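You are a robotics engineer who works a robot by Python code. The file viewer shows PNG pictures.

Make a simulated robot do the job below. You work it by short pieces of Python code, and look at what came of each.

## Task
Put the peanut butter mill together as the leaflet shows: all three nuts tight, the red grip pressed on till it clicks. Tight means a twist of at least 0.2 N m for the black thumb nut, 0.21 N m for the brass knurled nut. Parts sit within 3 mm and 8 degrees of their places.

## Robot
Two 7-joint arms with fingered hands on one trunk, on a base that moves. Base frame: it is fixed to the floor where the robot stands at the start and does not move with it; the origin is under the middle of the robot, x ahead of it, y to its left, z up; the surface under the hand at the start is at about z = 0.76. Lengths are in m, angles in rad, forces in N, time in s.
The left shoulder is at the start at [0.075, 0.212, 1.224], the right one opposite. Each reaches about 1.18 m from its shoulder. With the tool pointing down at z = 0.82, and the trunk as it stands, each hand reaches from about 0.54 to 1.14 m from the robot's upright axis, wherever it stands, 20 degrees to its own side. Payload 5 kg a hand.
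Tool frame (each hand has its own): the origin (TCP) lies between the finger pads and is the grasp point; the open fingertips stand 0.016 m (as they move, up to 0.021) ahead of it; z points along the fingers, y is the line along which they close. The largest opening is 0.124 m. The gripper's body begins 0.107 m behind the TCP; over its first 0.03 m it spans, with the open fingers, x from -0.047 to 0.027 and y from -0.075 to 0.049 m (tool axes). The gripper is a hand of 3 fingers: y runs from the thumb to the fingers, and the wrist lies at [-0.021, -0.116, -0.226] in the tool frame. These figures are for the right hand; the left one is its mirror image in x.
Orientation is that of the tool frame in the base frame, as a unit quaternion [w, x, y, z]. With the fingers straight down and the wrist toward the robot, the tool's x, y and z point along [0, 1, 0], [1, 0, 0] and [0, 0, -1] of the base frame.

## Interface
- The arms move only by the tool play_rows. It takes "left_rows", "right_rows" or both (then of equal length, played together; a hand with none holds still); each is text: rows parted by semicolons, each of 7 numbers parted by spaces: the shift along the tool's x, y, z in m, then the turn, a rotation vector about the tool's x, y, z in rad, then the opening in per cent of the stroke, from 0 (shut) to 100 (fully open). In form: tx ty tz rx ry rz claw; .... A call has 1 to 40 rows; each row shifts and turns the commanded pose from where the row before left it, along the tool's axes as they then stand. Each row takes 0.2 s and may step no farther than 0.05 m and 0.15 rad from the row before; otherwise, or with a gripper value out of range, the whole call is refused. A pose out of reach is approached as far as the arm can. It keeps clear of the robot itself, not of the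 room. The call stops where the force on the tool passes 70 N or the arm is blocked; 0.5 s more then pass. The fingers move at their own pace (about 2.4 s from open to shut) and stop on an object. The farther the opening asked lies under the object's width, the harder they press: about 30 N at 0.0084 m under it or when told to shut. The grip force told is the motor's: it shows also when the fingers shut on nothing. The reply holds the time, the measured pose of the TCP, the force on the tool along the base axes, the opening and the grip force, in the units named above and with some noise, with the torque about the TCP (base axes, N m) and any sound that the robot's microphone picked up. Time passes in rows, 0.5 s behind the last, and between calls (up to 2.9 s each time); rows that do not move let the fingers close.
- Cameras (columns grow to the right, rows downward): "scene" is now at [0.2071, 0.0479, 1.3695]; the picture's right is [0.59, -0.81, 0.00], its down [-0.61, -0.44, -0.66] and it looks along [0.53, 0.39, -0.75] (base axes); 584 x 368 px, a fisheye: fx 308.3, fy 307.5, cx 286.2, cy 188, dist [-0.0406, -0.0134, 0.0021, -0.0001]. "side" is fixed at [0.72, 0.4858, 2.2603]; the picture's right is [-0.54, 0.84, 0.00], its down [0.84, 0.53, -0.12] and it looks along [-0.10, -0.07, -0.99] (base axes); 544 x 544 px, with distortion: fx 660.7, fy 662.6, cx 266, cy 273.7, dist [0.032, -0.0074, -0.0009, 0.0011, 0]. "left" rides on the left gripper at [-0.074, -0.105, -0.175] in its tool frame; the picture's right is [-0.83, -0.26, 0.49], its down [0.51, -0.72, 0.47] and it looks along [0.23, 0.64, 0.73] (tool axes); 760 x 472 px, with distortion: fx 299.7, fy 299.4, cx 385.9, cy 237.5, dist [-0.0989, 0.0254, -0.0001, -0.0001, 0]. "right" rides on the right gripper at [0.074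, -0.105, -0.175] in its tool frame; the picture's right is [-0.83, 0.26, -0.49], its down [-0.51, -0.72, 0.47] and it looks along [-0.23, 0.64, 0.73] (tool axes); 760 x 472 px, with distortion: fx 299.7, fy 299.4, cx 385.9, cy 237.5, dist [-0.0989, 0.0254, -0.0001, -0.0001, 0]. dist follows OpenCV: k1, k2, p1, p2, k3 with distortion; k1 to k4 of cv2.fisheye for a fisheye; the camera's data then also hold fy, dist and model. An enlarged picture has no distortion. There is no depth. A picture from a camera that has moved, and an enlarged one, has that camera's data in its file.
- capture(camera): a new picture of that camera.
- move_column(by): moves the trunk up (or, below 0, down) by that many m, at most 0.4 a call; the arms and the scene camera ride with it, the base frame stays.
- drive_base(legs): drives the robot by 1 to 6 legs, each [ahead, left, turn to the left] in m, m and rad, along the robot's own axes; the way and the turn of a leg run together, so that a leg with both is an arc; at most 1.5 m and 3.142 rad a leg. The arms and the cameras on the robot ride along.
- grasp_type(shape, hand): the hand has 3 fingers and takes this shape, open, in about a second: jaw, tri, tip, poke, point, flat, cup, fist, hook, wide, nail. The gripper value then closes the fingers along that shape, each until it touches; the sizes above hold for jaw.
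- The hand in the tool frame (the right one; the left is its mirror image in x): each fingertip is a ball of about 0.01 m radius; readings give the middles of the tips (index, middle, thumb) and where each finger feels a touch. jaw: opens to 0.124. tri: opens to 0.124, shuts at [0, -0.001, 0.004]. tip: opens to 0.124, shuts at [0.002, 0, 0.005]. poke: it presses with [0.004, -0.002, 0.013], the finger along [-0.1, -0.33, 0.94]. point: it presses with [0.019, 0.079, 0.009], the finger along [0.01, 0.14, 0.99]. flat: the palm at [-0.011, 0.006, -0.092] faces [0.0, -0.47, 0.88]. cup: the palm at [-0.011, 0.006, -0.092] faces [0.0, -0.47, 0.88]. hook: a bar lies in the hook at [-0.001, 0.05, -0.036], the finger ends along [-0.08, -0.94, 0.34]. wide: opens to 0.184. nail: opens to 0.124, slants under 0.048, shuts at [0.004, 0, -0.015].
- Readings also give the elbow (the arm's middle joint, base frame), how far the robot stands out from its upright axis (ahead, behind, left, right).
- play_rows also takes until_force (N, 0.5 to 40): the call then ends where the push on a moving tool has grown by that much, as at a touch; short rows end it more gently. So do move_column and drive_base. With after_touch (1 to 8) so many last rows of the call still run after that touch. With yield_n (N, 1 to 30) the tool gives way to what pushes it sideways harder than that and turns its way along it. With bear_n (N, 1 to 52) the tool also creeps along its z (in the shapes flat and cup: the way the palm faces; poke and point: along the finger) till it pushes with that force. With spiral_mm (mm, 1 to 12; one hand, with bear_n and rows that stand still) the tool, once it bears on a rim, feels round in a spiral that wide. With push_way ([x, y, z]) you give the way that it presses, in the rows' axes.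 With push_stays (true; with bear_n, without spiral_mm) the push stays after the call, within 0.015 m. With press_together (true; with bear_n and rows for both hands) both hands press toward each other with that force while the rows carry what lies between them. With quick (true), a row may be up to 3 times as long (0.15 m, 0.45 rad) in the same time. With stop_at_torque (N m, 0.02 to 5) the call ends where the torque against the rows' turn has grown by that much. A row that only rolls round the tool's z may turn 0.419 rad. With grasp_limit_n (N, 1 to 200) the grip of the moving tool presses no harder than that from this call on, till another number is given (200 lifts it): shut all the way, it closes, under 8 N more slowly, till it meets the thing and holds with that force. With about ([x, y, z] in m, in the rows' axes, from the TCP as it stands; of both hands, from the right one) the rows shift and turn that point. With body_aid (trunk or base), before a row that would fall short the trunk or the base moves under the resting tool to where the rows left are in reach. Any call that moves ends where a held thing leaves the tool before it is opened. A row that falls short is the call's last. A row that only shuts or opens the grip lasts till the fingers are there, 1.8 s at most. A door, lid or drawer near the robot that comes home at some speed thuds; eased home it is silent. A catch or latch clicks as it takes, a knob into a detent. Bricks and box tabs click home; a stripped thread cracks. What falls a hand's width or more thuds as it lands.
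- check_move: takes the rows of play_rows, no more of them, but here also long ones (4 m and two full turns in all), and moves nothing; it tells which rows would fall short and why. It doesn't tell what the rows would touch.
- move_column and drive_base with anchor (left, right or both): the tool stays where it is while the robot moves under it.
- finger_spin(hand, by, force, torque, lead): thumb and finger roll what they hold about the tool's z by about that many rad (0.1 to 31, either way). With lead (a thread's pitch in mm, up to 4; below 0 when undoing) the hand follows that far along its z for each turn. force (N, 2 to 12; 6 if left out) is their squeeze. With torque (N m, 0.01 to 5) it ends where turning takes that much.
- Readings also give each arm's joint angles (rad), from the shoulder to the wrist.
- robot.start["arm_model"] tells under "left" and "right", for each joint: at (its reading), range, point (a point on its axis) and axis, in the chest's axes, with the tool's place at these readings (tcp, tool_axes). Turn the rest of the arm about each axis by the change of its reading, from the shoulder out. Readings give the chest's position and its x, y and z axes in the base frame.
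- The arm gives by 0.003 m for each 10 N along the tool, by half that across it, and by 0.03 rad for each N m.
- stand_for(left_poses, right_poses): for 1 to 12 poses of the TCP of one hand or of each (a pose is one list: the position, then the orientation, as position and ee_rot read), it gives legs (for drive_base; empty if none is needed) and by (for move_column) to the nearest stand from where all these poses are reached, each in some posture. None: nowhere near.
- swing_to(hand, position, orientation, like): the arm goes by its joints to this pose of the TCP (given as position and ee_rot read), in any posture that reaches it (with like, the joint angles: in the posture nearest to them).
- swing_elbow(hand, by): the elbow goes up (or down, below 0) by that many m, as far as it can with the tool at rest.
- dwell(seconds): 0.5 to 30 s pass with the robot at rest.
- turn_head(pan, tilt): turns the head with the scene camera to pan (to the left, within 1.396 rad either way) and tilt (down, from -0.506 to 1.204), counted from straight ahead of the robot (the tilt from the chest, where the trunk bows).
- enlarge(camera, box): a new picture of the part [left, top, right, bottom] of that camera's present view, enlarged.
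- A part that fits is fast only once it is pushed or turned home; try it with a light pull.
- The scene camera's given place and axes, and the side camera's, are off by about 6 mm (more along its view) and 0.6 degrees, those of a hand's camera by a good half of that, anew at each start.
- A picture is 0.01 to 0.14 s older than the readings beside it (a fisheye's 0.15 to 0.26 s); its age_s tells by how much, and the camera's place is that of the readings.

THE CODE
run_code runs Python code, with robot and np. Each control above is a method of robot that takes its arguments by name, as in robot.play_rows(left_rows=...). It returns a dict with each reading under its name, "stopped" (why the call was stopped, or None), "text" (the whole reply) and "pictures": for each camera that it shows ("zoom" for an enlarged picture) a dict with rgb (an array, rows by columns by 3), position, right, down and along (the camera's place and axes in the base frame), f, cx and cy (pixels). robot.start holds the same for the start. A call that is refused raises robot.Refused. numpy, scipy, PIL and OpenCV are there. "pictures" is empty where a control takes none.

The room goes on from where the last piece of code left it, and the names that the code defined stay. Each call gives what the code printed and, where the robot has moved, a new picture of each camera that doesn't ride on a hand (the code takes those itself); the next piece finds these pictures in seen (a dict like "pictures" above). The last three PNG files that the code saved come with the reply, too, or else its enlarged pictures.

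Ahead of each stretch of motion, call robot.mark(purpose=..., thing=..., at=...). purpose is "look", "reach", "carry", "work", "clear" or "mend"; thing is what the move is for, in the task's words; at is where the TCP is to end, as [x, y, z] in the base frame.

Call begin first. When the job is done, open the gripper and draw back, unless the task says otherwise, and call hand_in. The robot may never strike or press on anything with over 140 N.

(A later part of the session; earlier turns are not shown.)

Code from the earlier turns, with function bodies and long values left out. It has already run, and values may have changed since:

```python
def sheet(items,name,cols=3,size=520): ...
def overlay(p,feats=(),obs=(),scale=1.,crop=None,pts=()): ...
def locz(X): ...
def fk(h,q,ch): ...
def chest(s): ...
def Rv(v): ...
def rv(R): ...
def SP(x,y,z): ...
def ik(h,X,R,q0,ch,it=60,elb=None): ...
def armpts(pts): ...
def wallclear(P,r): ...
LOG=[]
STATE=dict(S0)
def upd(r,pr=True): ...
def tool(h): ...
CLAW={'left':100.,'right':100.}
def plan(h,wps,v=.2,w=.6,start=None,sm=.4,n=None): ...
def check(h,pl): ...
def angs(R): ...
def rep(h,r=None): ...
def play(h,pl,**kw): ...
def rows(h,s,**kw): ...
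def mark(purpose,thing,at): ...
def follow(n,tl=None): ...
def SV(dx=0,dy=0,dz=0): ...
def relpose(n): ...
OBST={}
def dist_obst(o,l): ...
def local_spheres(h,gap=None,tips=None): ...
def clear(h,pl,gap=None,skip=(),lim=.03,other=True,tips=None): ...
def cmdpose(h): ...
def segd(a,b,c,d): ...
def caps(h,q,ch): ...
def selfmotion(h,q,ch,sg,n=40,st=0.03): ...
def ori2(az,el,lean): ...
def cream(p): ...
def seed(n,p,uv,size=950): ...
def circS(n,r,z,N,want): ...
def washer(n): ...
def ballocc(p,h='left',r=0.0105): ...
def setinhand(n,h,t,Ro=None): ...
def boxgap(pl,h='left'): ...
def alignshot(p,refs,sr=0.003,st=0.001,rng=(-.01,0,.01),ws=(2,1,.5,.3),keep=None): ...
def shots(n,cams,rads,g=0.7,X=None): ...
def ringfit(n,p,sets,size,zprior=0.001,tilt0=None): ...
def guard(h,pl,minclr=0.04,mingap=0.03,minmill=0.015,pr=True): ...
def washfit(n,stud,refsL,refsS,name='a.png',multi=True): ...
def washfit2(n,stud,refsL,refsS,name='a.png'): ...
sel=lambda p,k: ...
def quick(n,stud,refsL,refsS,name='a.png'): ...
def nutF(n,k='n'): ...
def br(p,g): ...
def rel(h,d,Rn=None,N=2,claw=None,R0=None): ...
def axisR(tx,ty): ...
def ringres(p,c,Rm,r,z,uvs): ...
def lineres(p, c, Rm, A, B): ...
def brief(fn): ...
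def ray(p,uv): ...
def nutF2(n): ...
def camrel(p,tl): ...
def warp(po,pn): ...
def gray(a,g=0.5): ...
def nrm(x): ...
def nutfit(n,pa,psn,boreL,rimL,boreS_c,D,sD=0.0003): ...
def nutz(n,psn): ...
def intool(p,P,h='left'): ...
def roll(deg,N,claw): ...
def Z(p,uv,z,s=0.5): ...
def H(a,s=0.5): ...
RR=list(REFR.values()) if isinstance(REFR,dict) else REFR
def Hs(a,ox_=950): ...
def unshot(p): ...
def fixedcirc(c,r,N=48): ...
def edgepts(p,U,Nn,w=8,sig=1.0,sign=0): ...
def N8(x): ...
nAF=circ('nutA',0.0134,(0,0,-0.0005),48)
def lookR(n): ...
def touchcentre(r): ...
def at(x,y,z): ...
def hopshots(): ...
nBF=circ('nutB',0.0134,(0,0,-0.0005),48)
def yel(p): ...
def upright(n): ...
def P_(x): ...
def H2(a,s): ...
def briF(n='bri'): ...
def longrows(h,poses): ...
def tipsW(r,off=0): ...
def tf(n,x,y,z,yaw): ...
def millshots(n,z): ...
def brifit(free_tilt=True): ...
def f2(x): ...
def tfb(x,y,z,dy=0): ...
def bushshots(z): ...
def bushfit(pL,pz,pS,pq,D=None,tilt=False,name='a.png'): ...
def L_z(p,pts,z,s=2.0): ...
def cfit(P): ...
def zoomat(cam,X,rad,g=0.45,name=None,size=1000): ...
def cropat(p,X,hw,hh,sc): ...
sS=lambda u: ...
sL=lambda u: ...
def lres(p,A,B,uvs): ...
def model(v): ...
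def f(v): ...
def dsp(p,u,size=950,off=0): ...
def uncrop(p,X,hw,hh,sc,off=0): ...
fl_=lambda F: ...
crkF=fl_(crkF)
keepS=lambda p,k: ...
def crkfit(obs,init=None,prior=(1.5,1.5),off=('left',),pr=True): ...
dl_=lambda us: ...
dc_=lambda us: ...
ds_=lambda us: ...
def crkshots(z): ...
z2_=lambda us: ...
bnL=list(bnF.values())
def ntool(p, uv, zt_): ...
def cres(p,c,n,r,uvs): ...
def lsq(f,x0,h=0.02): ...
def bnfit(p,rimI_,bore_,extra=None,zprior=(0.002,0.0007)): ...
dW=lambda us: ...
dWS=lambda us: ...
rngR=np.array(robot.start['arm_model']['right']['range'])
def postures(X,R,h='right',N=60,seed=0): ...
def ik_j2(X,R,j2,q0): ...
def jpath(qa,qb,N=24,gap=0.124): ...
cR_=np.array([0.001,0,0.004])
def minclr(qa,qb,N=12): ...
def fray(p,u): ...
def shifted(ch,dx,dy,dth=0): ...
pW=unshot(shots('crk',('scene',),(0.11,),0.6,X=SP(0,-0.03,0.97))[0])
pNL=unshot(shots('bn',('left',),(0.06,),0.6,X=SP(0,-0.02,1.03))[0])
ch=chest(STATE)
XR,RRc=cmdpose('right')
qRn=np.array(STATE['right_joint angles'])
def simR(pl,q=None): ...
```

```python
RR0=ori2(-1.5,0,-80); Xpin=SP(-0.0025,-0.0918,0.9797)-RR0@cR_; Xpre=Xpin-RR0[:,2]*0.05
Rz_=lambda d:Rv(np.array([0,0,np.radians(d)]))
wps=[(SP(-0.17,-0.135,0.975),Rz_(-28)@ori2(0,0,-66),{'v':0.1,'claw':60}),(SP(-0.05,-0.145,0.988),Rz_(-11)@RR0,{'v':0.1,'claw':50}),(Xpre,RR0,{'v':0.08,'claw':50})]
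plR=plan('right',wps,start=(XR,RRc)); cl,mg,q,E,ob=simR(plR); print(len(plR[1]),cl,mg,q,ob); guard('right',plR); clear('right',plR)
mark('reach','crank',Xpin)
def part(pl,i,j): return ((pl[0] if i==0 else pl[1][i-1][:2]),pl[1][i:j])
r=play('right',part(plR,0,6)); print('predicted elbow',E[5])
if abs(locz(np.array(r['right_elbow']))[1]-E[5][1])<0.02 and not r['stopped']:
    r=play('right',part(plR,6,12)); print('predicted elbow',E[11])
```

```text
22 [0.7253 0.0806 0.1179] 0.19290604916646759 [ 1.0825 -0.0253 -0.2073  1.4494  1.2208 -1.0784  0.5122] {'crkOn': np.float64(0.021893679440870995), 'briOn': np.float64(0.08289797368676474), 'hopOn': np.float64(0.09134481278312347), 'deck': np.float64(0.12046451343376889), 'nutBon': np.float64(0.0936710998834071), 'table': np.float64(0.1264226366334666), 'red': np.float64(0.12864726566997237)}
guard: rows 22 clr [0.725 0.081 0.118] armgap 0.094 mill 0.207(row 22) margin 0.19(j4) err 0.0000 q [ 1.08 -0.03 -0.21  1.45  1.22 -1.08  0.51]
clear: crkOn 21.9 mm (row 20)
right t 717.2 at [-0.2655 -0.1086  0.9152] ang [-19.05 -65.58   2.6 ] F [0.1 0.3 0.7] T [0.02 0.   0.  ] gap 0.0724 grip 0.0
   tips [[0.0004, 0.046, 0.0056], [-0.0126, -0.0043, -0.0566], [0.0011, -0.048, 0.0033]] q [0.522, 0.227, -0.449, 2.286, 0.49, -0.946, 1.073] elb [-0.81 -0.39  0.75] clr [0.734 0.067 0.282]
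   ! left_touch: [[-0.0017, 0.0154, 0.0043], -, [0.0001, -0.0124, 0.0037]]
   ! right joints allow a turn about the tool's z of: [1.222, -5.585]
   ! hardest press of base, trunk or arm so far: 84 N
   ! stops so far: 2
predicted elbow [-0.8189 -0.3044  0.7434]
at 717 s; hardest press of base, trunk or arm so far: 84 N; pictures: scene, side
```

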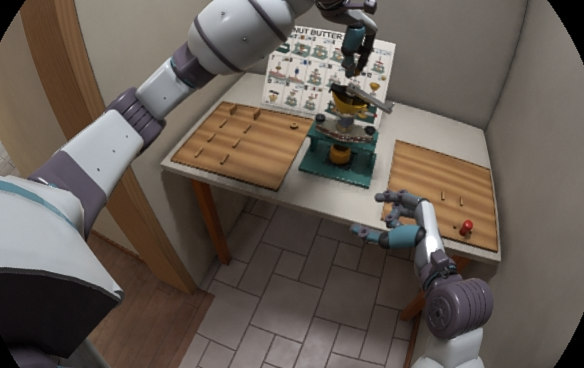

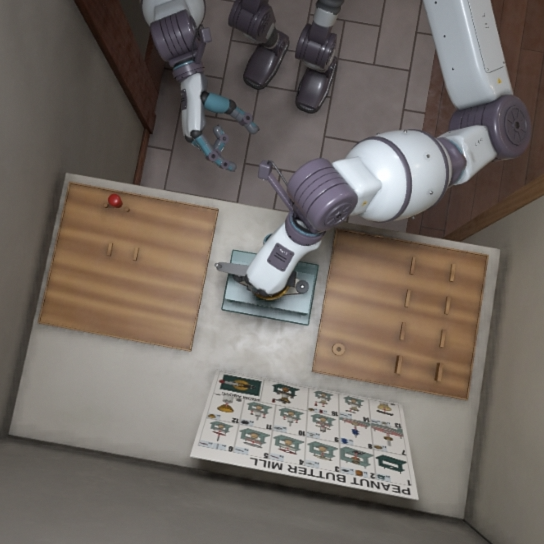

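```python
print('min left j2',min((e['left_joint angles'][1],e['t'],e['left_joint angles']) for e in LOG if isinstance(e,dict) and 'left_joint angles' in e))
ch=chest(STATE); qRn=np.array(STATE['right_joint angles']); qLn=np.array(STATE['left_joint angles']); XL,RL_=cmdpose('left')
def pushj2(h,q,c,j2):
    if q[1]>=j2: return q
    for sg in (1,-1):
        o=selfmotion(h,q,c,sg,n=1,st=0.01)
        if o[0][0][1]>q[1]:
            for qq,pp in selfmotion(h,q,c,sg,n=60,st=0.02):
                if qq[1]>=j2: return qq
            return qq
    return q
def simR2(poses,q,c,j2=0.24):
    cl=[];E=[]
    for a in poses:
        q,e,m_,pts=ik('right',a[0],a[1],q,c,it=10); q=pushj2('right',q,c,j2); pts=fk('right',q,c)[2]
        cl.append(wallclear(*armpts(pts))); E.append(locz(pts[3]))
    return np.array(cl).min(0),q,np.array(E)
RR1=ori2(0,0,-62); Xlev=SP(0,-0.092,1.0075)-RR1@cR_
for dx,dy,dth in ((0,0,0),(0,0,15),(0,0,22),(0,0.03,18),(0,0.05,22),(0,0.03,28)):
    q=qLn.copy(); cmin=9
    for s in np.linspace(0,1,9)[1:]:
        c2=shifted(ch,dx*s,dy*s,dth*s); q,e,m_,pts=ik('left',XL,RL_,q,c2,it=10); cmin=min(cmin,wallclear(*armpts(pts))[0])
    xr,Rr_,pr_,_=fk('right',qRn,c2)
    wps=[(SP(-0.12,-0.135,0.98),Rz_(-22)@ori2(0,0,-70),{'v':0.1}),(SP(-0.05,-0.145,0.988),Rz_(-11)@RR0,{'v':0.1}),(Xpre,RR0,{'v':0.08}),(Xpin,RR0,{'v':0.08}),(Xlev,RR1,{'v':0.05})]
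    pl=plan('right',wps,start=(xr,Rr_)); cl,qe,E=simR2(pl[1],qRn,c2)
    print((dx,dy,dth),'L',q.round(2),locz(pts[3]).round(2),'clr %.3f'%cmin,'| R tcp',locz(xr).round(2),'clr',cl.round(3),qe.round(2),'elb ymin %.3f'%E[:,1].min())
```

```text
min left j2 (0.038, 597.6, [1.426, 0.038, -0.686, 0.935, 0.33, -1.007, 0.82])
(0, 0, 0) L [ 1.48  0.8  -0.59  1.83  0.9  -1.61  0.54] [-0.33  0.36  1.06] clr 0.096 | R tcp [-0.26 -0.11  0.91] clr [ 0.734 -0.04   0.128] [ 1.4   0.29 -0.81  1.5   1.25 -0.83  0.85] elb ymin -0.498
(0, 0, 15) L [ 1.62  0.47 -0.76  1.67  0.84 -1.58  0.46] [-0.36  0.34  1.06] clr 0.099 | R tcp [-0.27  0.04  0.91] clr [ 0.624 -0.012  0.112] [ 1.15  0.44 -0.41  1.69  1.11 -0.99  0.87] elb ymin -0.470
(0, 0, 22) L [ 1.67  0.32 -0.82  1.58  0.83 -1.56  0.43] [-0.37  0.33  1.06] clr 0.100 | R tcp [-0.29  0.11  0.91] clr [ 0.571 -0.025  0.11 ] [ 1.06  0.56 -0.3   1.76  1.13 -0.97  0.91] elb ymin -0.483
(0, 0.03, 18) L [ 1.65  0.36 -0.81  1.62  0.81 -1.58  0.48] [-0.36  0.34  1.06] clr 0.098 | R tcp [-0.28  0.1   0.91] clr [ 0.572 -0.003  0.114] [ 1.1   0.52 -0.33  1.72  1.17 -0.99  0.85] elb ymin -0.461
(0, 0.05, 22) L [ 1.68  0.25 -0.86  1.55  0.79 -1.56  0.48] [-0.36  0.34  1.07] clr 0.098 | R tcp [-0.29  0.16  0.91] clr [ 0.521 -0.008  0.117] [ 1.03  0.63 -0.26  1.75  1.23 -0.96  0.84] elb ymin -0.466
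(0, 0.03, 28) L [ 1.71  0.15 -0.89  1.49  0.8  -1.53  0.43] [-0.38  0.33  1.08] clr 0.100 | R tcp [-0.31  0.2   0.91] clr [ 0.495 -0.035  0.116] [ 0.94  0.73 -0.18  1.81  1.22 -0.92  0.91] elb ymin -0.493
at 717 s; hardest press of base, trunk or arm so far: 84 N; pictures: scene, side
```

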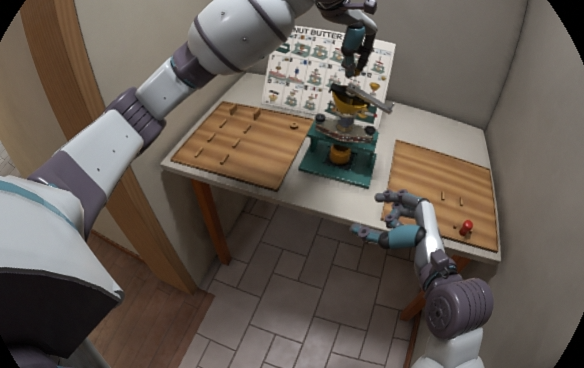

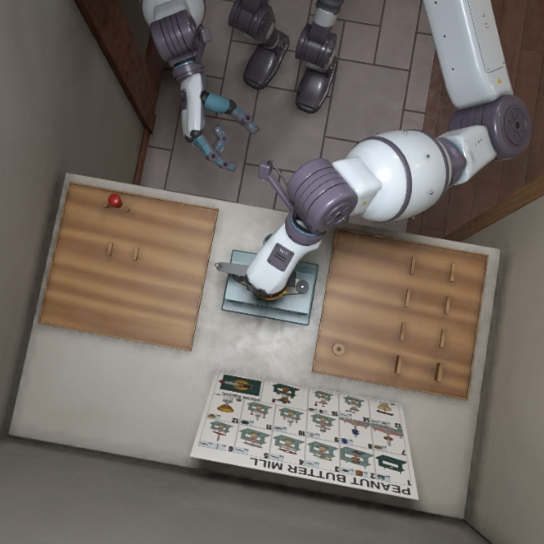

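```python
def replay(h,e0,e1,N=12):
    q=np.array(e0[h+'_joint angles']); q1_=np.array(e1[h+'_joint angles']); c=chest(e1)
    x0,R0_,_,_=fk(h,q,c); x1,R1_,p1_,_=fk(h,q1_,c); w=rv(R0_.T@R1_)
    for s in np.linspace(0,1,N+1)[1:]:
        q,e,m_,pts=ik(h,x0+(x1-x0)*s,R0_@Rv(w*s),q,c,it=8)
    return q1_,q1_-q,np.linalg.norm(x1-x0),np.degrees(np.linalg.norm(w)),locz(p1_[3])-locz(pts[3])
Ls=[e for e in LOG if isinstance(e,dict) and 'left_joint angles' in e]
for a,b in zip(Ls[:-1],Ls[1:]):
    qa=np.array(a['left_joint angles']); qb=np.array(b['left_joint angles'])
    if np.abs(qa-qb).max()>0.02 and min(qa[1],qb[1])<0.235:
        q1_,dq,dx_,dw,de=replay('left',a,b); print(b['t'],qa.round(2),'->',q1_.round(2),'dev',dq.round(2),'%.2f m %.0f deg'%(dx_,dw),de.round(3))
a,b=[e for e in Ls if e['t']>705][0],Ls[-1]
print(replay('right',a,b))
```

```text
43.7 [ 1.04  0.79  0.01  1.    1.37 -1.14 -0.09] -> [ 0.73  0.18 -0.16  2.01 -0.63 -1.81  1.86] dev [-0.01 -0.03  0.03 -0.   -0.03  0.02 -0.03] 0.30 m 89 deg [-0.006 -0.014 -0.004]
44.7 [ 0.73  0.18 -0.16  2.01 -0.63 -1.81  1.86] -> [ 0.73  0.19 -0.15  1.99 -0.62 -1.78  1.87] dev [-0. -0.  0. -0. -0.  0. -0.] 0.01 m 0 deg [-0.    -0.001 -0.   ]
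50.2 [ 0.72  0.18 -0.15  1.99 -0.62 -1.77  1.88] -> [ 0.61  0.16 -0.17  2.06 -0.69 -1.78  1.94] dev [-0. -0.  0. -0. -0.  0. -0.] 0.06 m 3 deg [-0.001 -0.002 -0.   ]
54.1 [ 0.61  0.16 -0.17  2.06 -0.69 -1.78  1.94] -> [ 0.72  0.17 -0.14  1.89 -0.64 -1.72  1.94] dev [ 0.  0. -0.  0.  0. -0.  0.] 0.07 m 0 deg [0.001 0.002 0.   ]
58.7 [ 0.72  0.17 -0.14  1.89 -0.64 -1.72  1.94] -> [ 1.08  0.87 -0.04  1.17  0.78 -1.2  -0.02] dev [-0.01 -0.07  0.13 -0.   -0.09 -0.06 -0.06] 0.38 m 95 deg [ 0.005 -0.021 -0.022]
339.8 [ 1.14  0.76 -0.53  1.84  0.59 -1.43  0.65] -> [ 1.61  0.13 -0.67  0.56  1.09 -1.03 -0.76] dev [-0.01 -0.01  0.05 -0.   -0.05 -0.01 -0.01] 0.34 m 54 deg [-0.002 -0.004 -0.003]
342.7 [ 1.61  0.13 -0.67  0.56  1.09 -1.03 -0.76] -> [ 1.61  0.11 -0.66  0.51  1.09 -1.   -0.8 ] dev [-0.   -0.    0.01 -0.   -0.01 -0.   -0.  ] 0.02 m 0 deg [-0. -0. -0.]
345.6 [ 1.61  0.1  -0.66  0.5   1.1  -1.   -0.81] -> [ 1.6   0.12 -0.66  0.55  1.09 -1.02 -0.78] dev [-0. -0.  0. -0. -0. -0. -0.] 0.01 m 0 deg [-0. -0. -0.]
352.6 [ 1.6   0.12 -0.66  0.55  1.09 -1.02 -0.78] -> [ 1.01  0.95 -0.29  1.73  1.09 -1.25 -0.03] dev [-0.02 -0.04  0.05 -0.   -0.03 -0.04 -0.02] 0.46 m 29 deg [-0.    -0.009 -0.014]
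471.1 [ 1.1   0.96 -0.37  1.85  0.78 -1.44  0.56] -> [ 1.57  0.09 -0.73  0.76  0.85 -1.   -0.28] dev [-0.01 -0.01  0.03 -0.   -0.02 -0.01 -0.01] 0.52 m 44 deg [-0.002 -0.003 -0.003]
472.8 [ 1.57  0.09 -0.73  0.76  0.85 -1.   -0.28] -> [ 1.55  0.09 -0.73  0.74  0.84 -0.97 -0.3 ] dev [-0. -0.  0. -0. -0. -0. -0.] 0.02 m 0 deg [-0. -0. -0.]
475.5 [ 1.56  0.08 -0.73  0.73  0.84 -0.97 -0.3 ] -> [ 1.57  0.09 -0.72  0.77  0.84 -1.01 -0.27] dev [-0. -0.  0. -0. -0. -0. -0.] 0.03 m 0 deg [-0. -0. -0.]
479.6 [ 1.57  0.09 -0.72  0.77  0.84 -1.01 -0.27] -> [ 1.18  0.78 -0.48  1.85  0.72 -1.42  0.46] dev [ 0.01  0.01 -0.01  0.    0.01  0.01  0.01] 0.40 m 31 deg [0.001 0.003 0.003]
594.9 [ 1.46  0.49 -0.52  1.63  0.64 -1.62  0.66] -> [ 1.45  0.04 -0.67  0.93  0.38 -1.05  0.79] dev [-0. -0.  0. -0. -0. -0. -0.] 0.36 m 9 deg [-0. -0. -0.]
597.6 [ 1.45  0.04 -0.67  0.94  0.38 -1.05  0.79] -> [ 1.43  0.04 -0.69  0.94  0.33 -1.01  0.82] dev [-0. -0.  0. -0. -0. -0. -0.] 0.02 m 2 deg [-0. -0. -0.]
605.1 [ 1.42  0.04 -0.68  0.96  0.34 -1.03  0.82] -> [ 1.42  0.05 -0.67  0.98  0.34 -1.06  0.82] dev [-0. -0.  0. -0. -0. -0. -0.] 0.02 m 0 deg [-0. -0. -0.]
610.0 [ 1.42  0.05 -0.67  0.98  0.34 -1.06  0.82] -> [ 1.69  0.76 -0.76  1.12  1.82 -1.85 -0.87] dev [ 0.1   0.1  -0.28  0.    0.2   0.14 -0.02] 0.53 m 87 deg [-0.004  0.035  0.04 ]
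629.4 [ 1.56  0.24 -1.1   1.1   0.55 -1.09  0.74] -> [ 1.53  0.23 -1.1   1.06  0.53 -1.05  0.74] dev [-0.   -0.    0.01 -0.   -0.   -0.   -0.  ] 0.03 m 0 deg [-0.001 -0.001 -0.001]
632.4 [ 1.53  0.23 -1.1   1.06  0.53 -1.05  0.74] -> [ 1.55  0.23 -1.08  1.09  0.54 -1.09  0.73] dev [-0.   -0.    0.01 -0.   -0.   -0.   -0.  ] 0.03 m 0 deg [-0.001 -0.    -0.001]
636.6 [ 1.55  0.23 -1.08  1.09  0.54 -1.09  0.73] -> [ 1.48  1.08 -0.78  1.87  1.02 -1.3   0.56] dev [-0.01 -0.01  0.02 -0.   -0.   -0.01 -0.  ] 0.48 m 1 deg [ 0.    -0.001 -0.003]
(array([ 0.522,  0.227, -0.449,  2.286,  0.49 , -0.946,  1.073]), array([ 0.0728,  0.175 , -0.1145, -0.    , -0.0401,  0.0994,  0.2107]), np.float64(0.09642524375007808), np.float64(7.608550663285251), array([ 0.0109, -0.0853,  0.0108]))
at 717 s; hardest press of base, trunk or arm so far: 84 N; pictures: none, as the robot has not moved
```

```python
XR,RRc=cmdpose('right')
def lowest(h,q,c,j2=0.24):
    best=(fk(h,q,c)[2][3][2],q)
    for sg in (1,-1):
        for qq,pp in selfmotion(h,q,c,sg,n=40,st=0.02):
            if qq[1]>=j2 and pp[3][2]<best[0]: best=(pp[3][2],qq)
    return best[1]
for dx,dy,dth in ((0,0.02,20),(0,0.04,20),(0,0.05,24),(0,0.07,20)):
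    q=qLn.copy(); qr=qRn.copy(); cmin=9; rmin=9
    for s in np.linspace(0,1,9)[1:]:
        c2=shifted(ch,dx*s,dy*s,dth*s); q,e,m_,pts=ik('left',XL,RL_,q,c2,it=10); cmin=min(cmin,wallclear(*armpts(pts))[0])
        qr,e,m_,pr_=ik('right',XR,RRc,qr,c2,it=10); rmin=min(rmin,wallclear(*armpts(pr_))[1])
    ql=lowest('right',qr,c2)
    wps=[(SP(-0.17,-0.135,0.975),Rz_(-28)@ori2(0,0,-66),{'v':0.1}),(SP(-0.05,-0.145,0.988),Rz_(-11)@RR0,{'v':0.1}),(Xpre,RR0,{'v':0.08}),(Xpin,RR0,{'v':0.08}),(Xlev,RR1,{'v':0.05})]
    pl=plan('right',wps,start=(XR,RRc)); cl,qe,E=simR2(pl[1],ql,c2); cl0,qe0,E0=simR2(pl[1],qr,c2)
    print((dx,dy,dth),'L',q.round(2),'clr %.3f'%cmin,'| R',qr.round(2),'clr %.3f'%rmin,'low',ql.round(2),locz(fk('right',ql,c2)[2][3]).round(2),'\n    then clr',cl.round(3),qe.round(2),'elb ymin %.3f'%E[:,1].min(),' without drop',cl0.round(3))
```

```text
(0, 0.02, 20) L [ 1.66  0.33 -0.82  1.6   0.81 -1.57  0.46] clr 0.099 | R [ 0.25  0.38 -0.05  2.43  0.52 -0.85  1.18] clr 0.024 low [ 0.25  0.25  0.01  2.43  0.58 -0.93  1.02] [-0.82 -0.38  0.76] 
    then clr [0.725 0.016 0.107] [ 1.05  0.47 -0.23  1.74  1.12 -1.05  0.83] elb ymin -0.442  without drop [ 0.725 -0.011  0.112]
(0, 0.04, 20) L [ 1.67  0.3  -0.84  1.59  0.8  -1.57  0.48] clr 0.098 | R [ 0.23  0.42 -0.01  2.43  0.58 -0.83  1.17] clr 0.024 low [ 0.24  0.25  0.07  2.43  0.65 -0.93  0.98] [-0.82 -0.36  0.77] 
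    then clr [0.725 0.037 0.107] [ 1.04  0.47 -0.18  1.73  1.13 -1.09  0.79] elb ymin -0.421  without drop [ 0.725 -0.006  0.115]
(0, 0.05, 24) L [ 1.69  0.2  -0.87  1.53  0.79 -1.55  0.47] clr 0.099 | R [ 0.14  0.45  0.1   2.45  0.61 -0.79  1.18] clr 0.017 low [ 0.18  0.25  0.18  2.45  0.7  -0.92  0.95] [-0.83 -0.35  0.77] 
    then clr [0.725 0.042 0.106] [ 0.97  0.52 -0.08  1.77  1.16 -1.1   0.79] elb ymin -0.416  without drop [ 0.725 -0.019  0.118]
(0, 0.07, 20) L [ 1.68  0.26 -0.86  1.57  0.78 -1.57  0.5 ] clr 0.097 | R [ 0.2   0.48  0.05  2.42  0.66 -0.79  1.15] clr 0.026 low [ 0.22  0.25  0.16  2.42  0.75 -0.95  0.91] [-0.83 -0.33  0.77] 
    then clr [0.725 0.067 0.107] [ 1.02  0.46 -0.11  1.72  1.16 -1.14  0.73] elb ymin -0.391  without drop [0.725 0.003 0.119]
at 717 s; hardest press of base, trunk or arm so far: 84 N; pictures: scene, side
```

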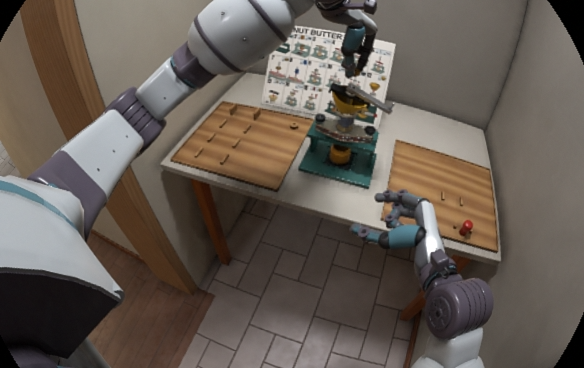

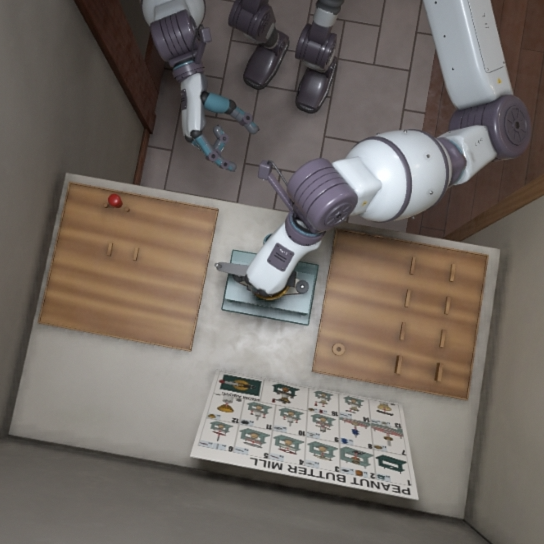

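```python
def capgap(qr,ql,c):
    A=caps('right',qr,c)[0]; B=caps('left',ql,c)[0]
    return min(segd(a[0],a[1],b[0],b[1])-a[2]-b[2] for a in A[1:] for b in B[1:])
dx,dy,dth=0,0.065,19
q=qLn.copy()
for s in np.linspace(0,1,5)[1:]:
    c2=shifted(ch,dx*s,dy*s,dth*s); q,e,m_,pts=ik('left',XL,RL_,q,c2,it=20)
    xr,Rr_,pr_,_=fk('right',qRn,c2); print(round(s,2),'gap %.3f'%capgap(qRn,q,c2),'L clr',wallclear(*armpts(pts)).round(3),'R',wallclear(*armpts(pr_)).round(3),locz(xr).round(2))
qL2=q; ch_old=ch; ch=c2
for j2 in (0.25,0.32,0.4):
    q1=ik_j2(Xpre,RR0,j2,[1.02,0.4,-0.11,1.72,1.16,-1.14,0.73]); pts=fk('right',q1,ch)[2]
    res,tr=jpath(qRn,q1,gap=0.07)
    print(j2,q1.round(2),locz(pts[3]).round(3),wallclear(*armpts(pts)).round(3),{k:(float(v[0]),float(v[1])) for k,v in res.items() if v[0]<0.09},'gap',min(capgap(qRn+(q1-qRn)*s,qL2,ch) for s in np.linspace(0,1,11)).round(3))
print(tr[::3].round(3))
ch=ch_old
```

```text
0.25 gap 0.158 L clr [0.098 0.516 0.261] R [0.683 0.087 0.27 ] [-0.26 -0.04  0.91]
0.5 gap 0.138 L clr [0.1   0.516 0.264] R [0.631 0.109 0.26 ] [-0.27  0.02  0.91]
0.75 gap 0.146 L clr [0.101 0.516 0.271] R [0.579 0.134 0.253] [-0.27  0.08  0.91]
1.0 gap 0.134 L clr [0.103 0.516 0.28 ] R [0.526 0.16  0.248] [-0.28  0.15  0.91]
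0.25 [ 0.92  0.25  0.17  1.63  1.31 -1.16  0.55] [-0.523 -0.318  0.817] [0.78  0.09  0.105] {'deck': (0.035, 0.58), 'legL': (0.084, 0.5), 'legR': (0.055, 0.71), 'studL': (0.067, 0.54), 'studR': (0.014, 0.71), 'shaft': (0.02, 0.62), 'jar': (0.073, 0.54), 'stack': (0.014, 0.58), 'burr': (0.014, 0.62), 'aug': (0.007, 0.62), 'tube': (0.0, 0.62), 'nutAon': (0.056, 0.54), 'nutBon': (0.008, 0.67), 'hopOn': (0.022, 0.58), 'hopOn2': (0.009, 0.58), 'briOn': (0.024, 0.58), 'crkOn': (-0.012, 0.71)} gap 0.077
0.32 [ 0.91  0.32  0.1   1.63  1.37 -1.09  0.57] [-0.529 -0.349  0.823] [0.79  0.078 0.109] {'deck': (0.032, 0.58), 'legL': (0.084, 0.5), 'legR': (0.053, 0.71), 'studL': (0.068, 0.54), 'studR': (0.012, 0.71), 'shaft': (0.021, 0.67), 'wallR': (0.078, 1.0), 'jar': (0.07, 0.58), 'stack': (0.012, 0.62), 'burr': (0.014, 0.62), 'aug': (0.007, 0.67), 'tube': (0.001, 0.67), 'nutAon': (0.057, 0.54), 'nutBon': (0.007, 0.71), 'hopOn': (0.026, 0.58), 'hopOn2': (0.011, 0.58), 'briOn': (0.027, 0.62), 'crkOn': (-0.011, 0.71)} gap 0.082
0.4 [ 0.91  0.4   0.02  1.63  1.44 -1.    0.58] [-0.534 -0.383  0.834] [0.8   0.058 0.114] {'deck': (0.031, 0.58), 'legL': (0.084, 0.54), 'legR': (0.052, 0.71), 'studL': (0.069, 0.58), 'studR': (0.012, 0.75), 'shaft': (0.023, 0.67), 'wallR': (0.058, 1.0), 'jar': (0.069, 0.58), 'stack': (0.01, 0.62), 'burr': (0.014, 0.67), 'aug': (0.009, 0.67), 'tube': (0.003, 0.67), 'nutAon': (0.058, 0.58), 'nutBon': (0.005, 0.71), 'hopOn': (0.028, 0.62), 'hopOn2': (0.013, 0.58), 'briOn': (0.03, 0.67), 'crkOn': (-0.008, 0.75)} gap 0.083
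[[-0.282  0.146  0.915]
 [-0.244  0.123  0.9  ]
 [-0.205  0.095  0.891]
 [-0.167  0.063  0.89 ]
 [-0.129  0.028  0.897]
 [-0.094 -0.011  0.91 ]
 [-0.061 -0.052  0.93 ]
 [-0.03  -0.097  0.956]
 [-0.004 -0.145  0.988]]
at 717 s; hardest press of base, trunk or arm so far: 84 N; pictures: none, as the robot has not moved
```

```python
xr,Rr_,_,_=fk('right',qRn,c2); print(angs(Rr_))
for ym,lm in ((-28,-66),(-40,-55),(-35,-45)):
    wps=[(SP(-0.16,-0.125,0.975),Rz_(ym)@ori2(0,0,lm),{'v':0.15}),(SP(-0.05,-0.145,0.988),Rz_(-11)@RR0,{'v':0.1}),(Xpre,RR0,{'v':0.08})]
    pl=plan('right',wps,start=(xr,Rr_)); pl2=plan('right',[(Xpin,RR0,{'v':0.08}),(Xlev,RR1,{'v':0.05})],start=(Xpre,RR0))
    cl,qe,E=simR2(pl[1],qRn,c2); print(ym,lm,len(pl[1]),'no drop',cl.round(3),qe.round(2),E[:,1].round(2))
    for k in (10,13):
        cl1,qa,E1=simR2(pl[1][:k],qRn,c2); ql=lowest('right',qa,c2); cl2,qb,E2=simR2(pl[1][k:]+pl2[1],ql,c2)
        print('   drop at',k,cl1.round(3),qa.round(2),E1[-1].round(3),'->',locz(fk('right',ql,c2)[2][3]).round(3),cl2.round(3),qb.round(2),E2[:,1].min().round(3))
```

```text
[ -0.077  -65.4584   2.76  ]
-28 -66 21 no drop [0.531 0.024 0.123] [ 0.91  0.51 -0.1   1.63  1.54 -0.88  0.59] [-0.3  -0.31 -0.32 -0.33 -0.34 -0.34 -0.35 -0.36 -0.36 -0.37 -0.37 -0.38 -0.39 -0.41 -0.42 -0.42 -0.43 -0.43 -0.43 -0.43 -0.43]
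   drop at 10 [0.531 0.091 0.248] [ 0.51  0.35 -0.04  2.34  0.51 -1.04  1.27] [-0.701 -0.367  0.774] -> [-0.704 -0.325  0.761] [0.709 0.048 0.109] [ 1.05  0.49 -0.18  1.71  1.18 -1.09  0.76] -0.41
   drop at 13 [0.531 0.063 0.236] [ 0.57  0.41  0.02  2.21  0.69 -0.95  1.23] [-0.672 -0.395  0.789] -> [-0.669 -0.322  0.765] [0.753 0.07  0.106] [ 1.04  0.42 -0.11  1.71  1.14 -1.15  0.73] -0.385
-40 -55 21 no drop [0.53  0.043 0.119] [ 0.91  0.46 -0.05  1.63  1.49 -0.94  0.59] [-0.31 -0.31 -0.31 -0.31 -0.31 -0.31 -0.31 -0.31 -0.32 -0.32 -0.32 -0.33 -0.35 -0.36 -0.38 -0.39 -0.4  -0.41 -0.41 -0.41 -0.41]
   drop at 10 [0.53  0.141 0.25 ] [ 0.58  0.25 -0.11  2.41  0.17 -1.33  1.35] [-0.672 -0.317  0.763] -> [-0.672 -0.317  0.763] [0.655 0.031 0.113] [ 1.06  0.53 -0.22  1.71  1.21 -1.04  0.78] -0.427
   drop at 13 [0.53  0.112 0.247] [ 0.62  0.31  0.01  2.28  0.41 -1.19  1.3 ] [-0.653 -0.346  0.775] -> [-0.653 -0.319  0.767] [0.727 0.054 0.108] [ 1.04  0.47 -0.16  1.71  1.17 -1.11  0.75] -0.404
-35 -45 21 no drop [0.531 0.054 0.116] [ 0.91  0.42  0.    1.63  1.45 -0.98  0.59] [-0.31 -0.31 -0.31 -0.32 -0.32 -0.33 -0.34 -0.34 -0.35 -0.36 -0.36 -0.37 -0.37 -0.37 -0.38 -0.38 -0.38 -0.39 -0.39 -0.39 -0.39]
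   drop at 10 [0.531 0.103 0.25 ] [ 0.69  0.34 -0.16  2.39  0.25 -1.5   1.32] [-0.622 -0.355  0.786] -> [-0.628 -0.311  0.772] [0.658 0.078 0.104] [ 1.03  0.39 -0.08  1.71  1.12 -1.19  0.71] -0.371
   drop at 13 [0.531 0.087 0.24 ] [ 0.69  0.37 -0.02  2.26  0.48 -1.29  1.25] [-0.623 -0.371  0.791] -> [-0.623 -0.321  0.776] [0.731 0.079 0.103] [ 1.03  0.38 -0.07  1.71  1.11 -1.19  0.71] -0.367
at 717 s; hardest press of base, trunk or arm so far: 84 N; pictures: none, as the robot has not moved
```

```python
mark('mend','room for the right arm at the wall',XL)
hd=np.radians(-15.4+9.5)   # mean heading over the arc, stand frame
leg=[float(0.065*np.sin(hd)),float(0.065*np.cos(hd)),float(np.radians(19))]
r=robot.drive_base(legs=[leg],anchor='left'); upd(r,False); rep('left',r); rep('right',r)
print(r['robot x, y, heading'],locz(np.r_[r['robot x, y, heading'][:2],0]),r['stopped'])
r=robot.turn_head(pan=-0.15,tilt=0.853); upd(r,False)
```

```text
left t 720.6 at [-0.0012 -0.0039  1.0642] ang [-20.35   0.2    0.24] F [-0.4  0.3 -1.6] T [ 0.02 -0.02  0.01] gap 0.0214 grip 9.1
   tips [[-0.0016, 0.0228, 0.0048], [0.0122, -0.0024, -0.071], [-0.0005, -0.0196, 0.0042]] q [1.674, 0.284, -0.843, 1.58, 0.777, -1.576, 0.501] elb [-0.35  0.35  1.07] clr [0.105 0.514 0.28 ]
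   ! left_touch: [[-0.0009, 0.0168, 0.0048], -, [0.0004, -0.0115, 0.0046]]
   ! hardest press of base, trunk or arm so far: 84 N
   ! stops so far: 2
right t 720.6 at [-0.2818  0.1436  0.914 ] ang [ -0.25 -65.5    2.8 ] F [-0.4 -0.9  0. ] T [ 0.01 -0.03 -0.02] gap 0.073 grip 0.1
   tips [[-0.0004, 0.0474, 0.0053], [-0.0126, -0.0041, -0.0559], [0.0011, -0.048, 0.0033]] q [0.522, 0.225, -0.447, 2.286, 0.489, -0.946, 1.073] elb [-0.71 -0.3   0.75] clr [0.527 0.161 0.249]
   ! left_touch: [[-0.0009, 0.0168, 0.0048], -, [0.0004, -0.0115, 0.0046]]
   ! hardest press of base, trunk or arm so far: 84 N
   ! stops so far: 2
[-0.1776, 0.079, 0.46] [-0.8434 -0.0047  0.    ] None
at 722 s; hardest press of base, trunk or arm so far: 84 N; pictures: scene, side
```

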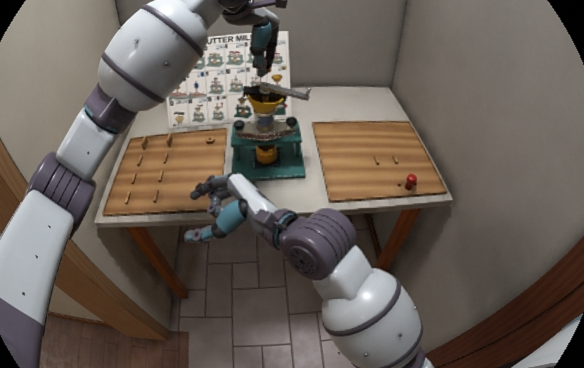

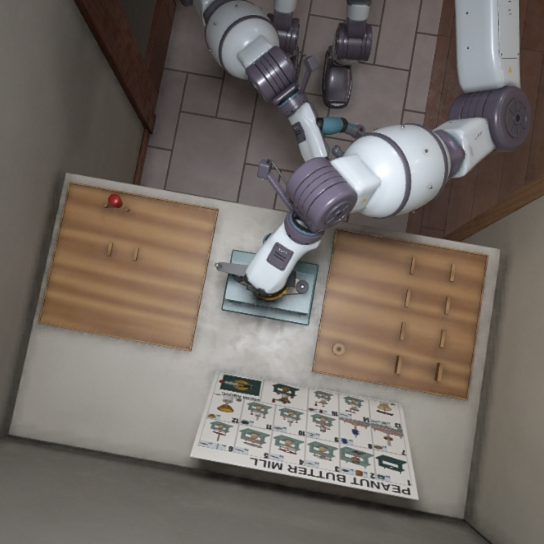

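```python
ch=chest(STATE); qRn=np.array(STATE['right_joint angles']); XR,RRc=cmdpose('right')
wps=[(SP(-0.16,-0.125,0.975),Rz_(-35)@ori2(0,0,-45),{'v':0.15,'claw':55}),(SP(-0.05,-0.145,0.988),Rz_(-11)@RR0,{'v':0.1,'claw':50}),(Xpre,RR0,{'v':0.08,'claw':50})]
plR=plan('right',wps,start=(XR,RRc)); cl,qe,E=simR2(plR[1],qRn,ch); print(len(plR[1]),cl,E[:,1].round(2))
guard('right',part(plR,0,13)); clear('right',plR)
mark('reach','crank',Xpin)
r=play('right',part(plR,0,7)); print('predicted elbow',E[6])
if locz(np.array(r['right_elbow']))[1]>E[6][1]-0.025 and not r['stopped']:
    r=play('right',part(plR,7,13)); print('predicted elbow',E[12])
```

```text
21 [0.5317 0.0551 0.1155] [-0.31 -0.31 -0.31 -0.32 -0.32 -0.33 -0.33 -0.34 -0.35 -0.35 -0.36 -0.37 -0.37 -0.37 -0.38 -0.38 -0.38 -0.39 -0.39 -0.39 -0.39]
guard: rows 13 clr [0.532 0.099 0.239] armgap 0.096 mill 0.260(row 3) margin 0.12(j4) err 0.0000 q [ 0.69  0.34 -0.01  2.26  0.48 -1.3   1.23]
clear: crkOn 19.4 mm (row 19)
right t 724.0 at [-0.2107 -0.0125  0.9493] ang [-20.73 -53.44  -0.56] F [ 0.2  0.  -0.3] T [-0.05  0.01  0.03] gap 0.0666 grip 0.0
   tips [[-0.0005, 0.0425, 0.0049], [-0.0126, -0.0041, -0.0559], [0.0001, -0.0453, 0.0035]] q [0.604, 0.267, -0.227, 2.396, 0.307, -1.333, 1.25] elb [-0.66 -0.32  0.76] clr [0.609 0.137 0.277]
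   ! left_touch: [[-0.0009, 0.0156, 0.0046], -, [0.0002, -0.0113, 0.0044]]
   ! right joints allow a turn about the tool's z of: [0.698, -1.222]
   ! hardest press of base, trunk or arm so far: 84 N
   ! stops so far: 2
predicted elbow [-0.66   -0.3349  0.7698]
right t 725.7 at [-0.1261 -0.129   0.9801] ang [-27.65 -56.21  -1.43] F [-0.4 -0.5  0.3] T [-0.01  0.03 -0.01] gap 0.0622 grip 0.0
   tips [[0.0002, 0.0396, 0.0048], [-0.0129, -0.0043, -0.0572], [0.0007, -0.0418, 0.0043]] q [0.691, 0.333, -0.003, 2.264, 0.476, -1.311, 1.227] elb [-0.62 -0.36  0.78] clr [0.705 0.101 0.241]
   ! left_touch: [[-0.0003, 0.0159, 0.0052], -, [-0.0002, -0.0121, 0.0036]]
   ! right joints allow a turn about the tool's z of: [1.571, -1.047]
   ! hardest press of base, trunk or arm so far: 84 N
   ! stops so far: 2
predicted elbow [-0.6233 -0.3698  0.7907]
at 726 s; hardest press of base, trunk or arm so far: 84 N; pictures: scene, side
```

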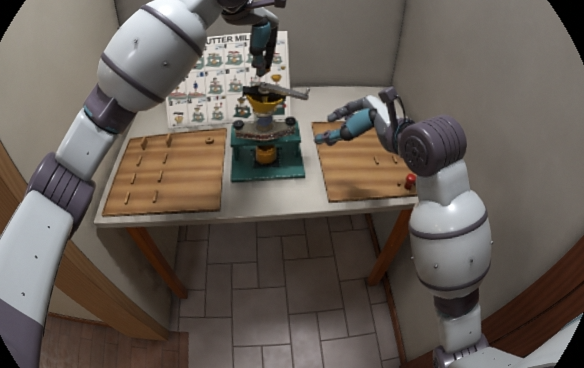

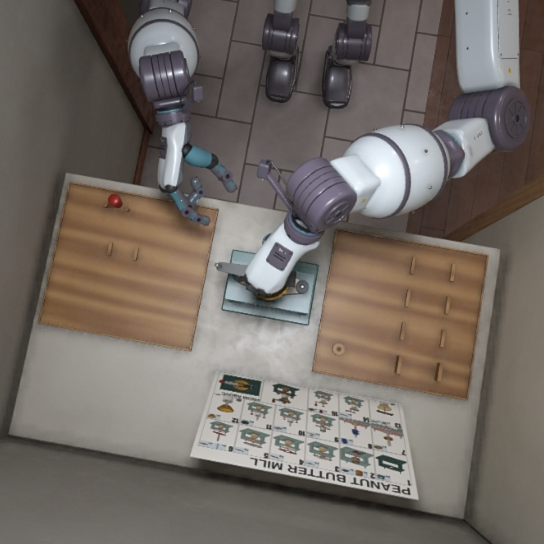

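```python
r=robot.swing_elbow(hand='right',by=-0.015); upd(r,False); rep('right',r)
ch=chest(STATE); qRn=np.array(STATE['right_joint angles']); XR,RRc=cmdpose('right')
wps=[(SP(-0.05,-0.146,0.988),Rz_(-11)@RR0,{'v':0.1,'claw':50}),(Xpre,RR0,{'v':0.08,'claw':45}),(Xpre,RR0,{'t':0.3})]
plR=plan('right',wps,start=(XR,RRc)); cl,qe,E=simR2(plR[1],qRn,ch,0.2); print(len(plR[1]),cl,E[:,1].round(2))
guard('right',plR,minclr=0.06); clear('right',plR)
r=play('right',plR)
pRr=unshot(shots('crk',('right',),(0.07,),0.6,X=SP(0,-0.07,0.99))[0])
pW=unshot(shots('crk',('scene',),(0.11,),0.6,X=SP(0,-0.06,0.98))[0])
pWS=unshot(shots('crk',('side',),(0.07,),0.8,X=SP(0,-0.11,0.98))[0])
tw=[SP(*t) for t in tipsW(r)] if False else [np.array(r['right_position'])+tool('right')[1]@np.array(t) for t in r['right_fingertips']]
sheet([overlay(pRr,fl_([crkF,nBF]),pts=tw),overlay(pW,fl_([RR,nAF,nBF,crkF]),pts=tw),overlay(pWS,crkF,pts=tw)],'a.png',2,950)
```

```text
right t 726.7 at [-0.1266 -0.1303  0.9798] ang [-27.9  -56.21  -1.45] F [ 0.1  0.2 -1.1] T [-0.03 -0.01  0.  ] gap 0.0622 grip 0.1
   tips [[0.0002, 0.0396, 0.0048], [-0.0129, -0.0043, -0.0572], [0.0007, -0.0418, 0.0043]] q [0.691, 0.222, 0.058, 2.265, 0.454, -1.361, 1.117] elb [-0.62 -0.31  0.77] clr [0.705 0.15  0.238]
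   ! left_touch: [[-0.0008, 0.0162, 0.005], -, [0.0, -0.0124, 0.004]]
   ! hardest press of base, trunk or arm so far: 84 N
   ! stops so far: 2
11 [0.713  0.0851 0.1068] [-0.31 -0.31 -0.31 -0.32 -0.32 -0.32 -0.33 -0.33 -0.33 -0.33 -0.33]
guard: rows 11 clr [0.713 0.085 0.107] armgap 0.092 mill 0.207(row 10) margin 0.28(j4) err 0.0000 q [ 0.92  0.29  0.13  1.62  1.34 -1.12  0.56]
clear: crkOn 20.1 mm (row 8)
right t 729.0 at [-0.0047 -0.1448  0.9892] ang [ -1.41 -80.24  -0.07] F [-0.4  0.5  1.1] T [-0.   -0.01 -0.04] gap 0.054 grip 0.1
   tips [[0.0004, 0.0378, 0.005], [-0.0129, -0.0043, -0.0572], [-0.0005, -0.0387, 0.004]] q [0.92, 0.283, 0.134, 1.632, 1.342, -1.127, 0.562] elb [-0.53 -0.33  0.82] clr [0.786 0.086 0.108]
   ! left_touch: [[-0.0015, 0.0154, 0.0047], -, [0.0, -0.0118, 0.0041]]
   ! right joints allow a turn about the tool's z of: [2.967, -2.269]
   ! hardest press of base, trunk or arm so far: 84 N
   ! stops so far: 2
at 729 s; hardest press of base, trunk or arm so far: 84 N; pictures: scene, side, a.png
```

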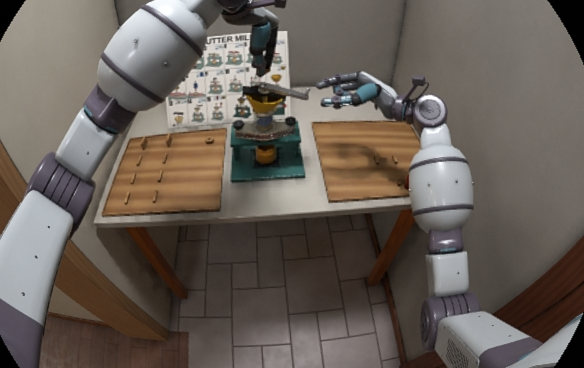

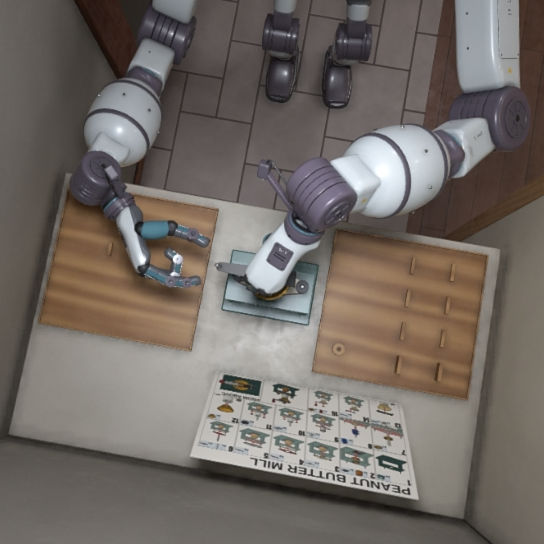

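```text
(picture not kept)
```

```python
Xm,Rm_=tool('right'); XR,RRc=cmdpose('right'); print(locz(Xm),locz(XR),locz(Xpin))
d=Xpin-XR
rw=rel('right',d*0.8,None,3,33)+rel('right',d*0.2,None,1,30)+['0 0 0 0 0 0 30']*2
r=rows('right',';'.join(rw),until_force=3); CLAW['right']=30
def tipsOf(r,h): return [np.array(r[h+'_position'])+tool(h)[1]@np.array(t) for t in r[h+'_fingertips']]
tw=tipsOf(r,'right'); print(locz(np.array(tw)))
pRr=unshot(shots('crk',('right',),(0.04,),0.6,X=SP(0,-0.085,0.985))[0])
pW=unshot(shots('crk',('scene',),(0.04,),0.6,X=SP(0,-0.09,0.98))[0])
pWS=unshot(shots('crk',('side',),(0.05,),0.8,X=SP(0,-0.1,0.98))[0])
sheet([overlay(pRr,fl_([crkF]),pts=tw),overlay(pW,fl_([nBF,crkF]),pts=tw),overlay(pWS,crkF,pts=tw)],'a.png',3,640)
```

```text
[-0.0047 -0.1448  0.9892] [-0.0042 -0.1453  0.9878] [-0.0026 -0.0959  0.9794]
right t 731.6 at [-0.0023 -0.0937  0.9823] ang [ -1.64 -80.18  -0.24] F [ 0.4 -1.1  0.3] T [-0.02 -0.02  0.01] gap 0.0369 grip 0.0
   tips [[0.0012, 0.0281, 0.0056], [-0.0127, -0.0041, -0.0557], [0.0003, -0.0288, 0.0037]] q [0.918, 0.223, 0.087, 1.651, 1.265, -1.087, 0.588] elb [-0.53 -0.3   0.81] clr [0.749 0.129 0.101]
   ! left_mean force: [0.62, 0.32, -0.64]
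   ! left_touch: [[-0.001, 0.0155, 0.0052], -, [-0.0002, -0.0126, 0.0043]]
   ! right_mean force: [-0.27, -0.19, -0.36]
   ! right joints allow a turn about the tool's z of: [2.967, -2.967]
   ! hardest press of base, trunk or arm so far: 84 N
   ! stops so far: 2
[[ 0.0254 -0.0891  0.9831]
 [-0.0086 -0.1509  0.98  ]
 [-0.0315 -0.0895  0.9828]]
at 732 s; hardest press of base, trunk or arm so far: 84 N; pictures: scene, side, a.png
```

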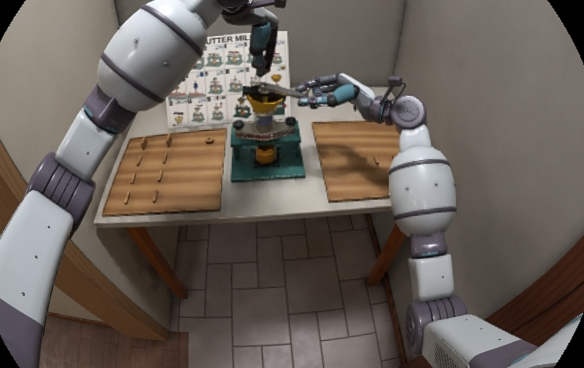

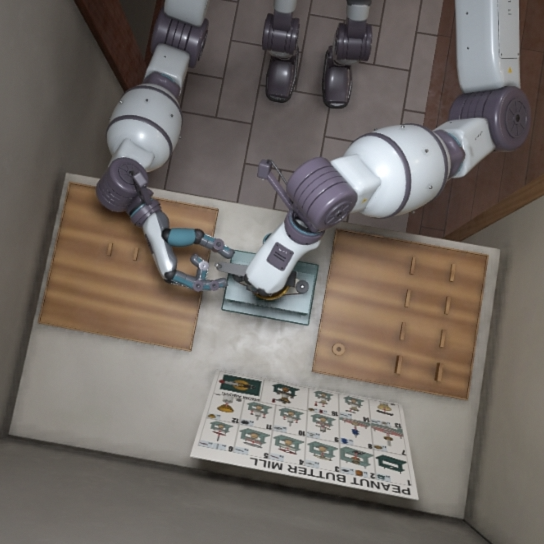

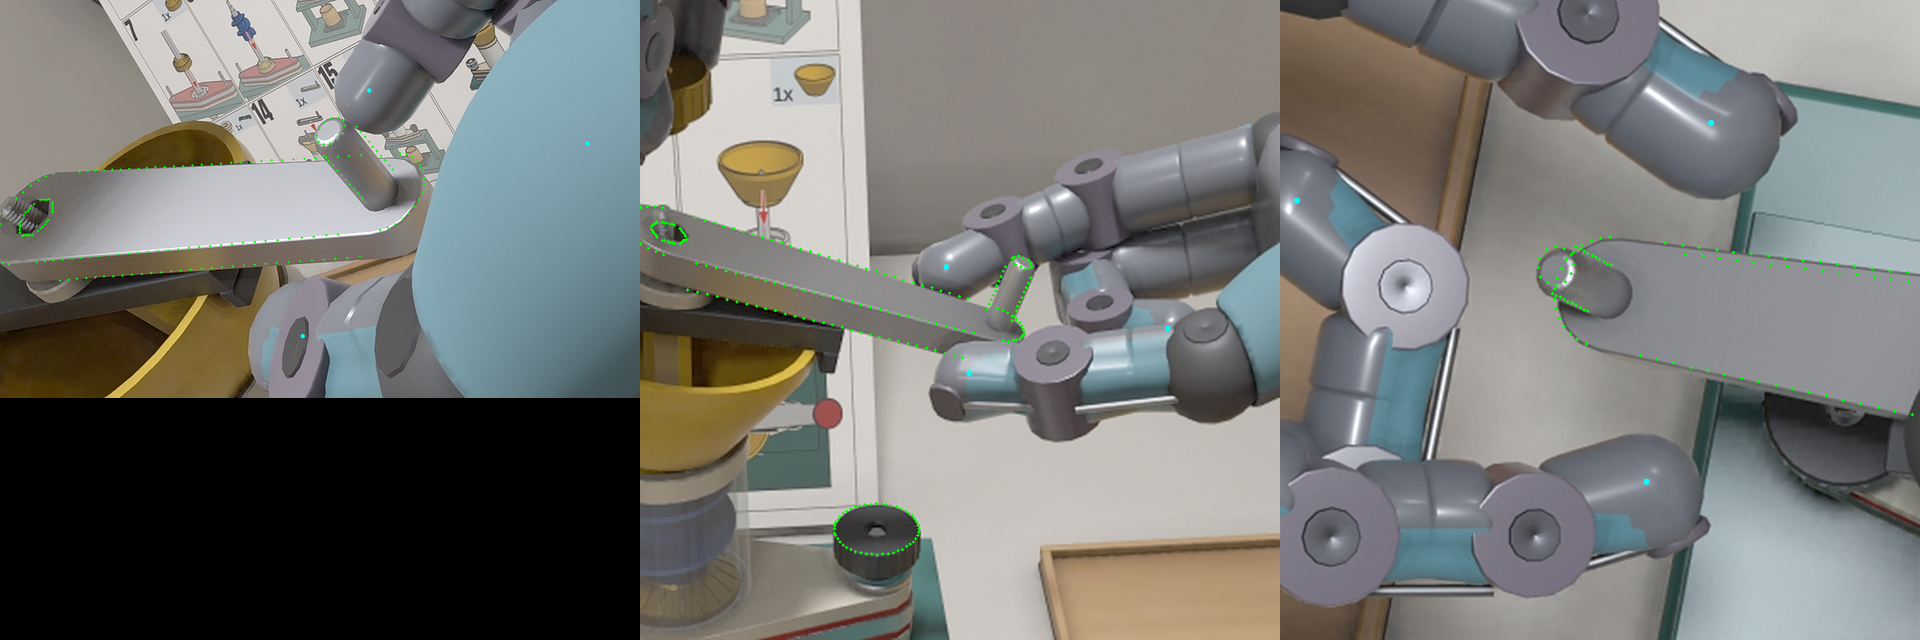

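```python
rw=rel('right',SV(0.0005,-0.0005,-0.0028),None,1,24)+['0 0 0 0 0 0 18','0 0 0 0 0 0 0','0 0 0 0 0 0 0']
r=rows('right',';'.join(rw),grasp_limit_n=8); CLAW['right']=0
print(r['left_grasp_force'],r['left_finger_gap'])
tw=tipsOf(r,'right'); print(locz(np.array(tw)))
pRr=unshot(shots('crk',('right',),(0.05,),0.6,X=SP(0,-0.07,0.99))[0])
pW=unshot(shots('crk',('scene',),(0.07,),0.6,X=SP(0,-0.05,0.98))[0])
sheet([overlay(pRr,fl_([crkF]),pts=tw),overlay(pW,fl_([nBF,crkF]),pts=tw)],'a.png',2,950)
```

```text
right t 734.1 at [-0.0015 -0.0944  0.9781] ang [ -1.56 -80.09  -0.05] F [-0.3  0.6  0.1] T [ 0.02  0.03 -0.02] gap 0.0142 grip 8.2
   tips [[0.0018, 0.0157, 0.0045], [-0.0132, -0.0036, -0.0659], [-0.0008, -0.0183, 0.0035]] q [0.918, 0.223, 0.089, 1.644, 1.269, -1.087, 0.579] elb [-0.53 -0.3   0.81] clr [0.75  0.128 0.099]
   ! left_mean force: [-0.07, -0.22, -0.62]
   ! left_touch: [[0.0001, 0.0157, 0.0052], -, [0.0008, -0.012, 0.004]]
   ! right_mean force: [-0.16, -0.36, -0.14]
   ! right_touch: [[0.002, 0.009, 0.0044], -, [-0.0001, -0.0079, 0.0038]]
   ! right joints allow a turn about the tool's z of: [2.967, -2.967]
   ! hardest press of base, trunk or arm so far: 84 N
   ! stops so far: 2
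9.1 0.0214
[[ 0.015  -0.0902  0.9788]
 [-0.0063 -0.1616  0.9761]
 [-0.0191 -0.0907  0.9764]]
at 734 s; hardest press of base, trunk or arm so far: 84 N; pictures: scene, side, a.png
```

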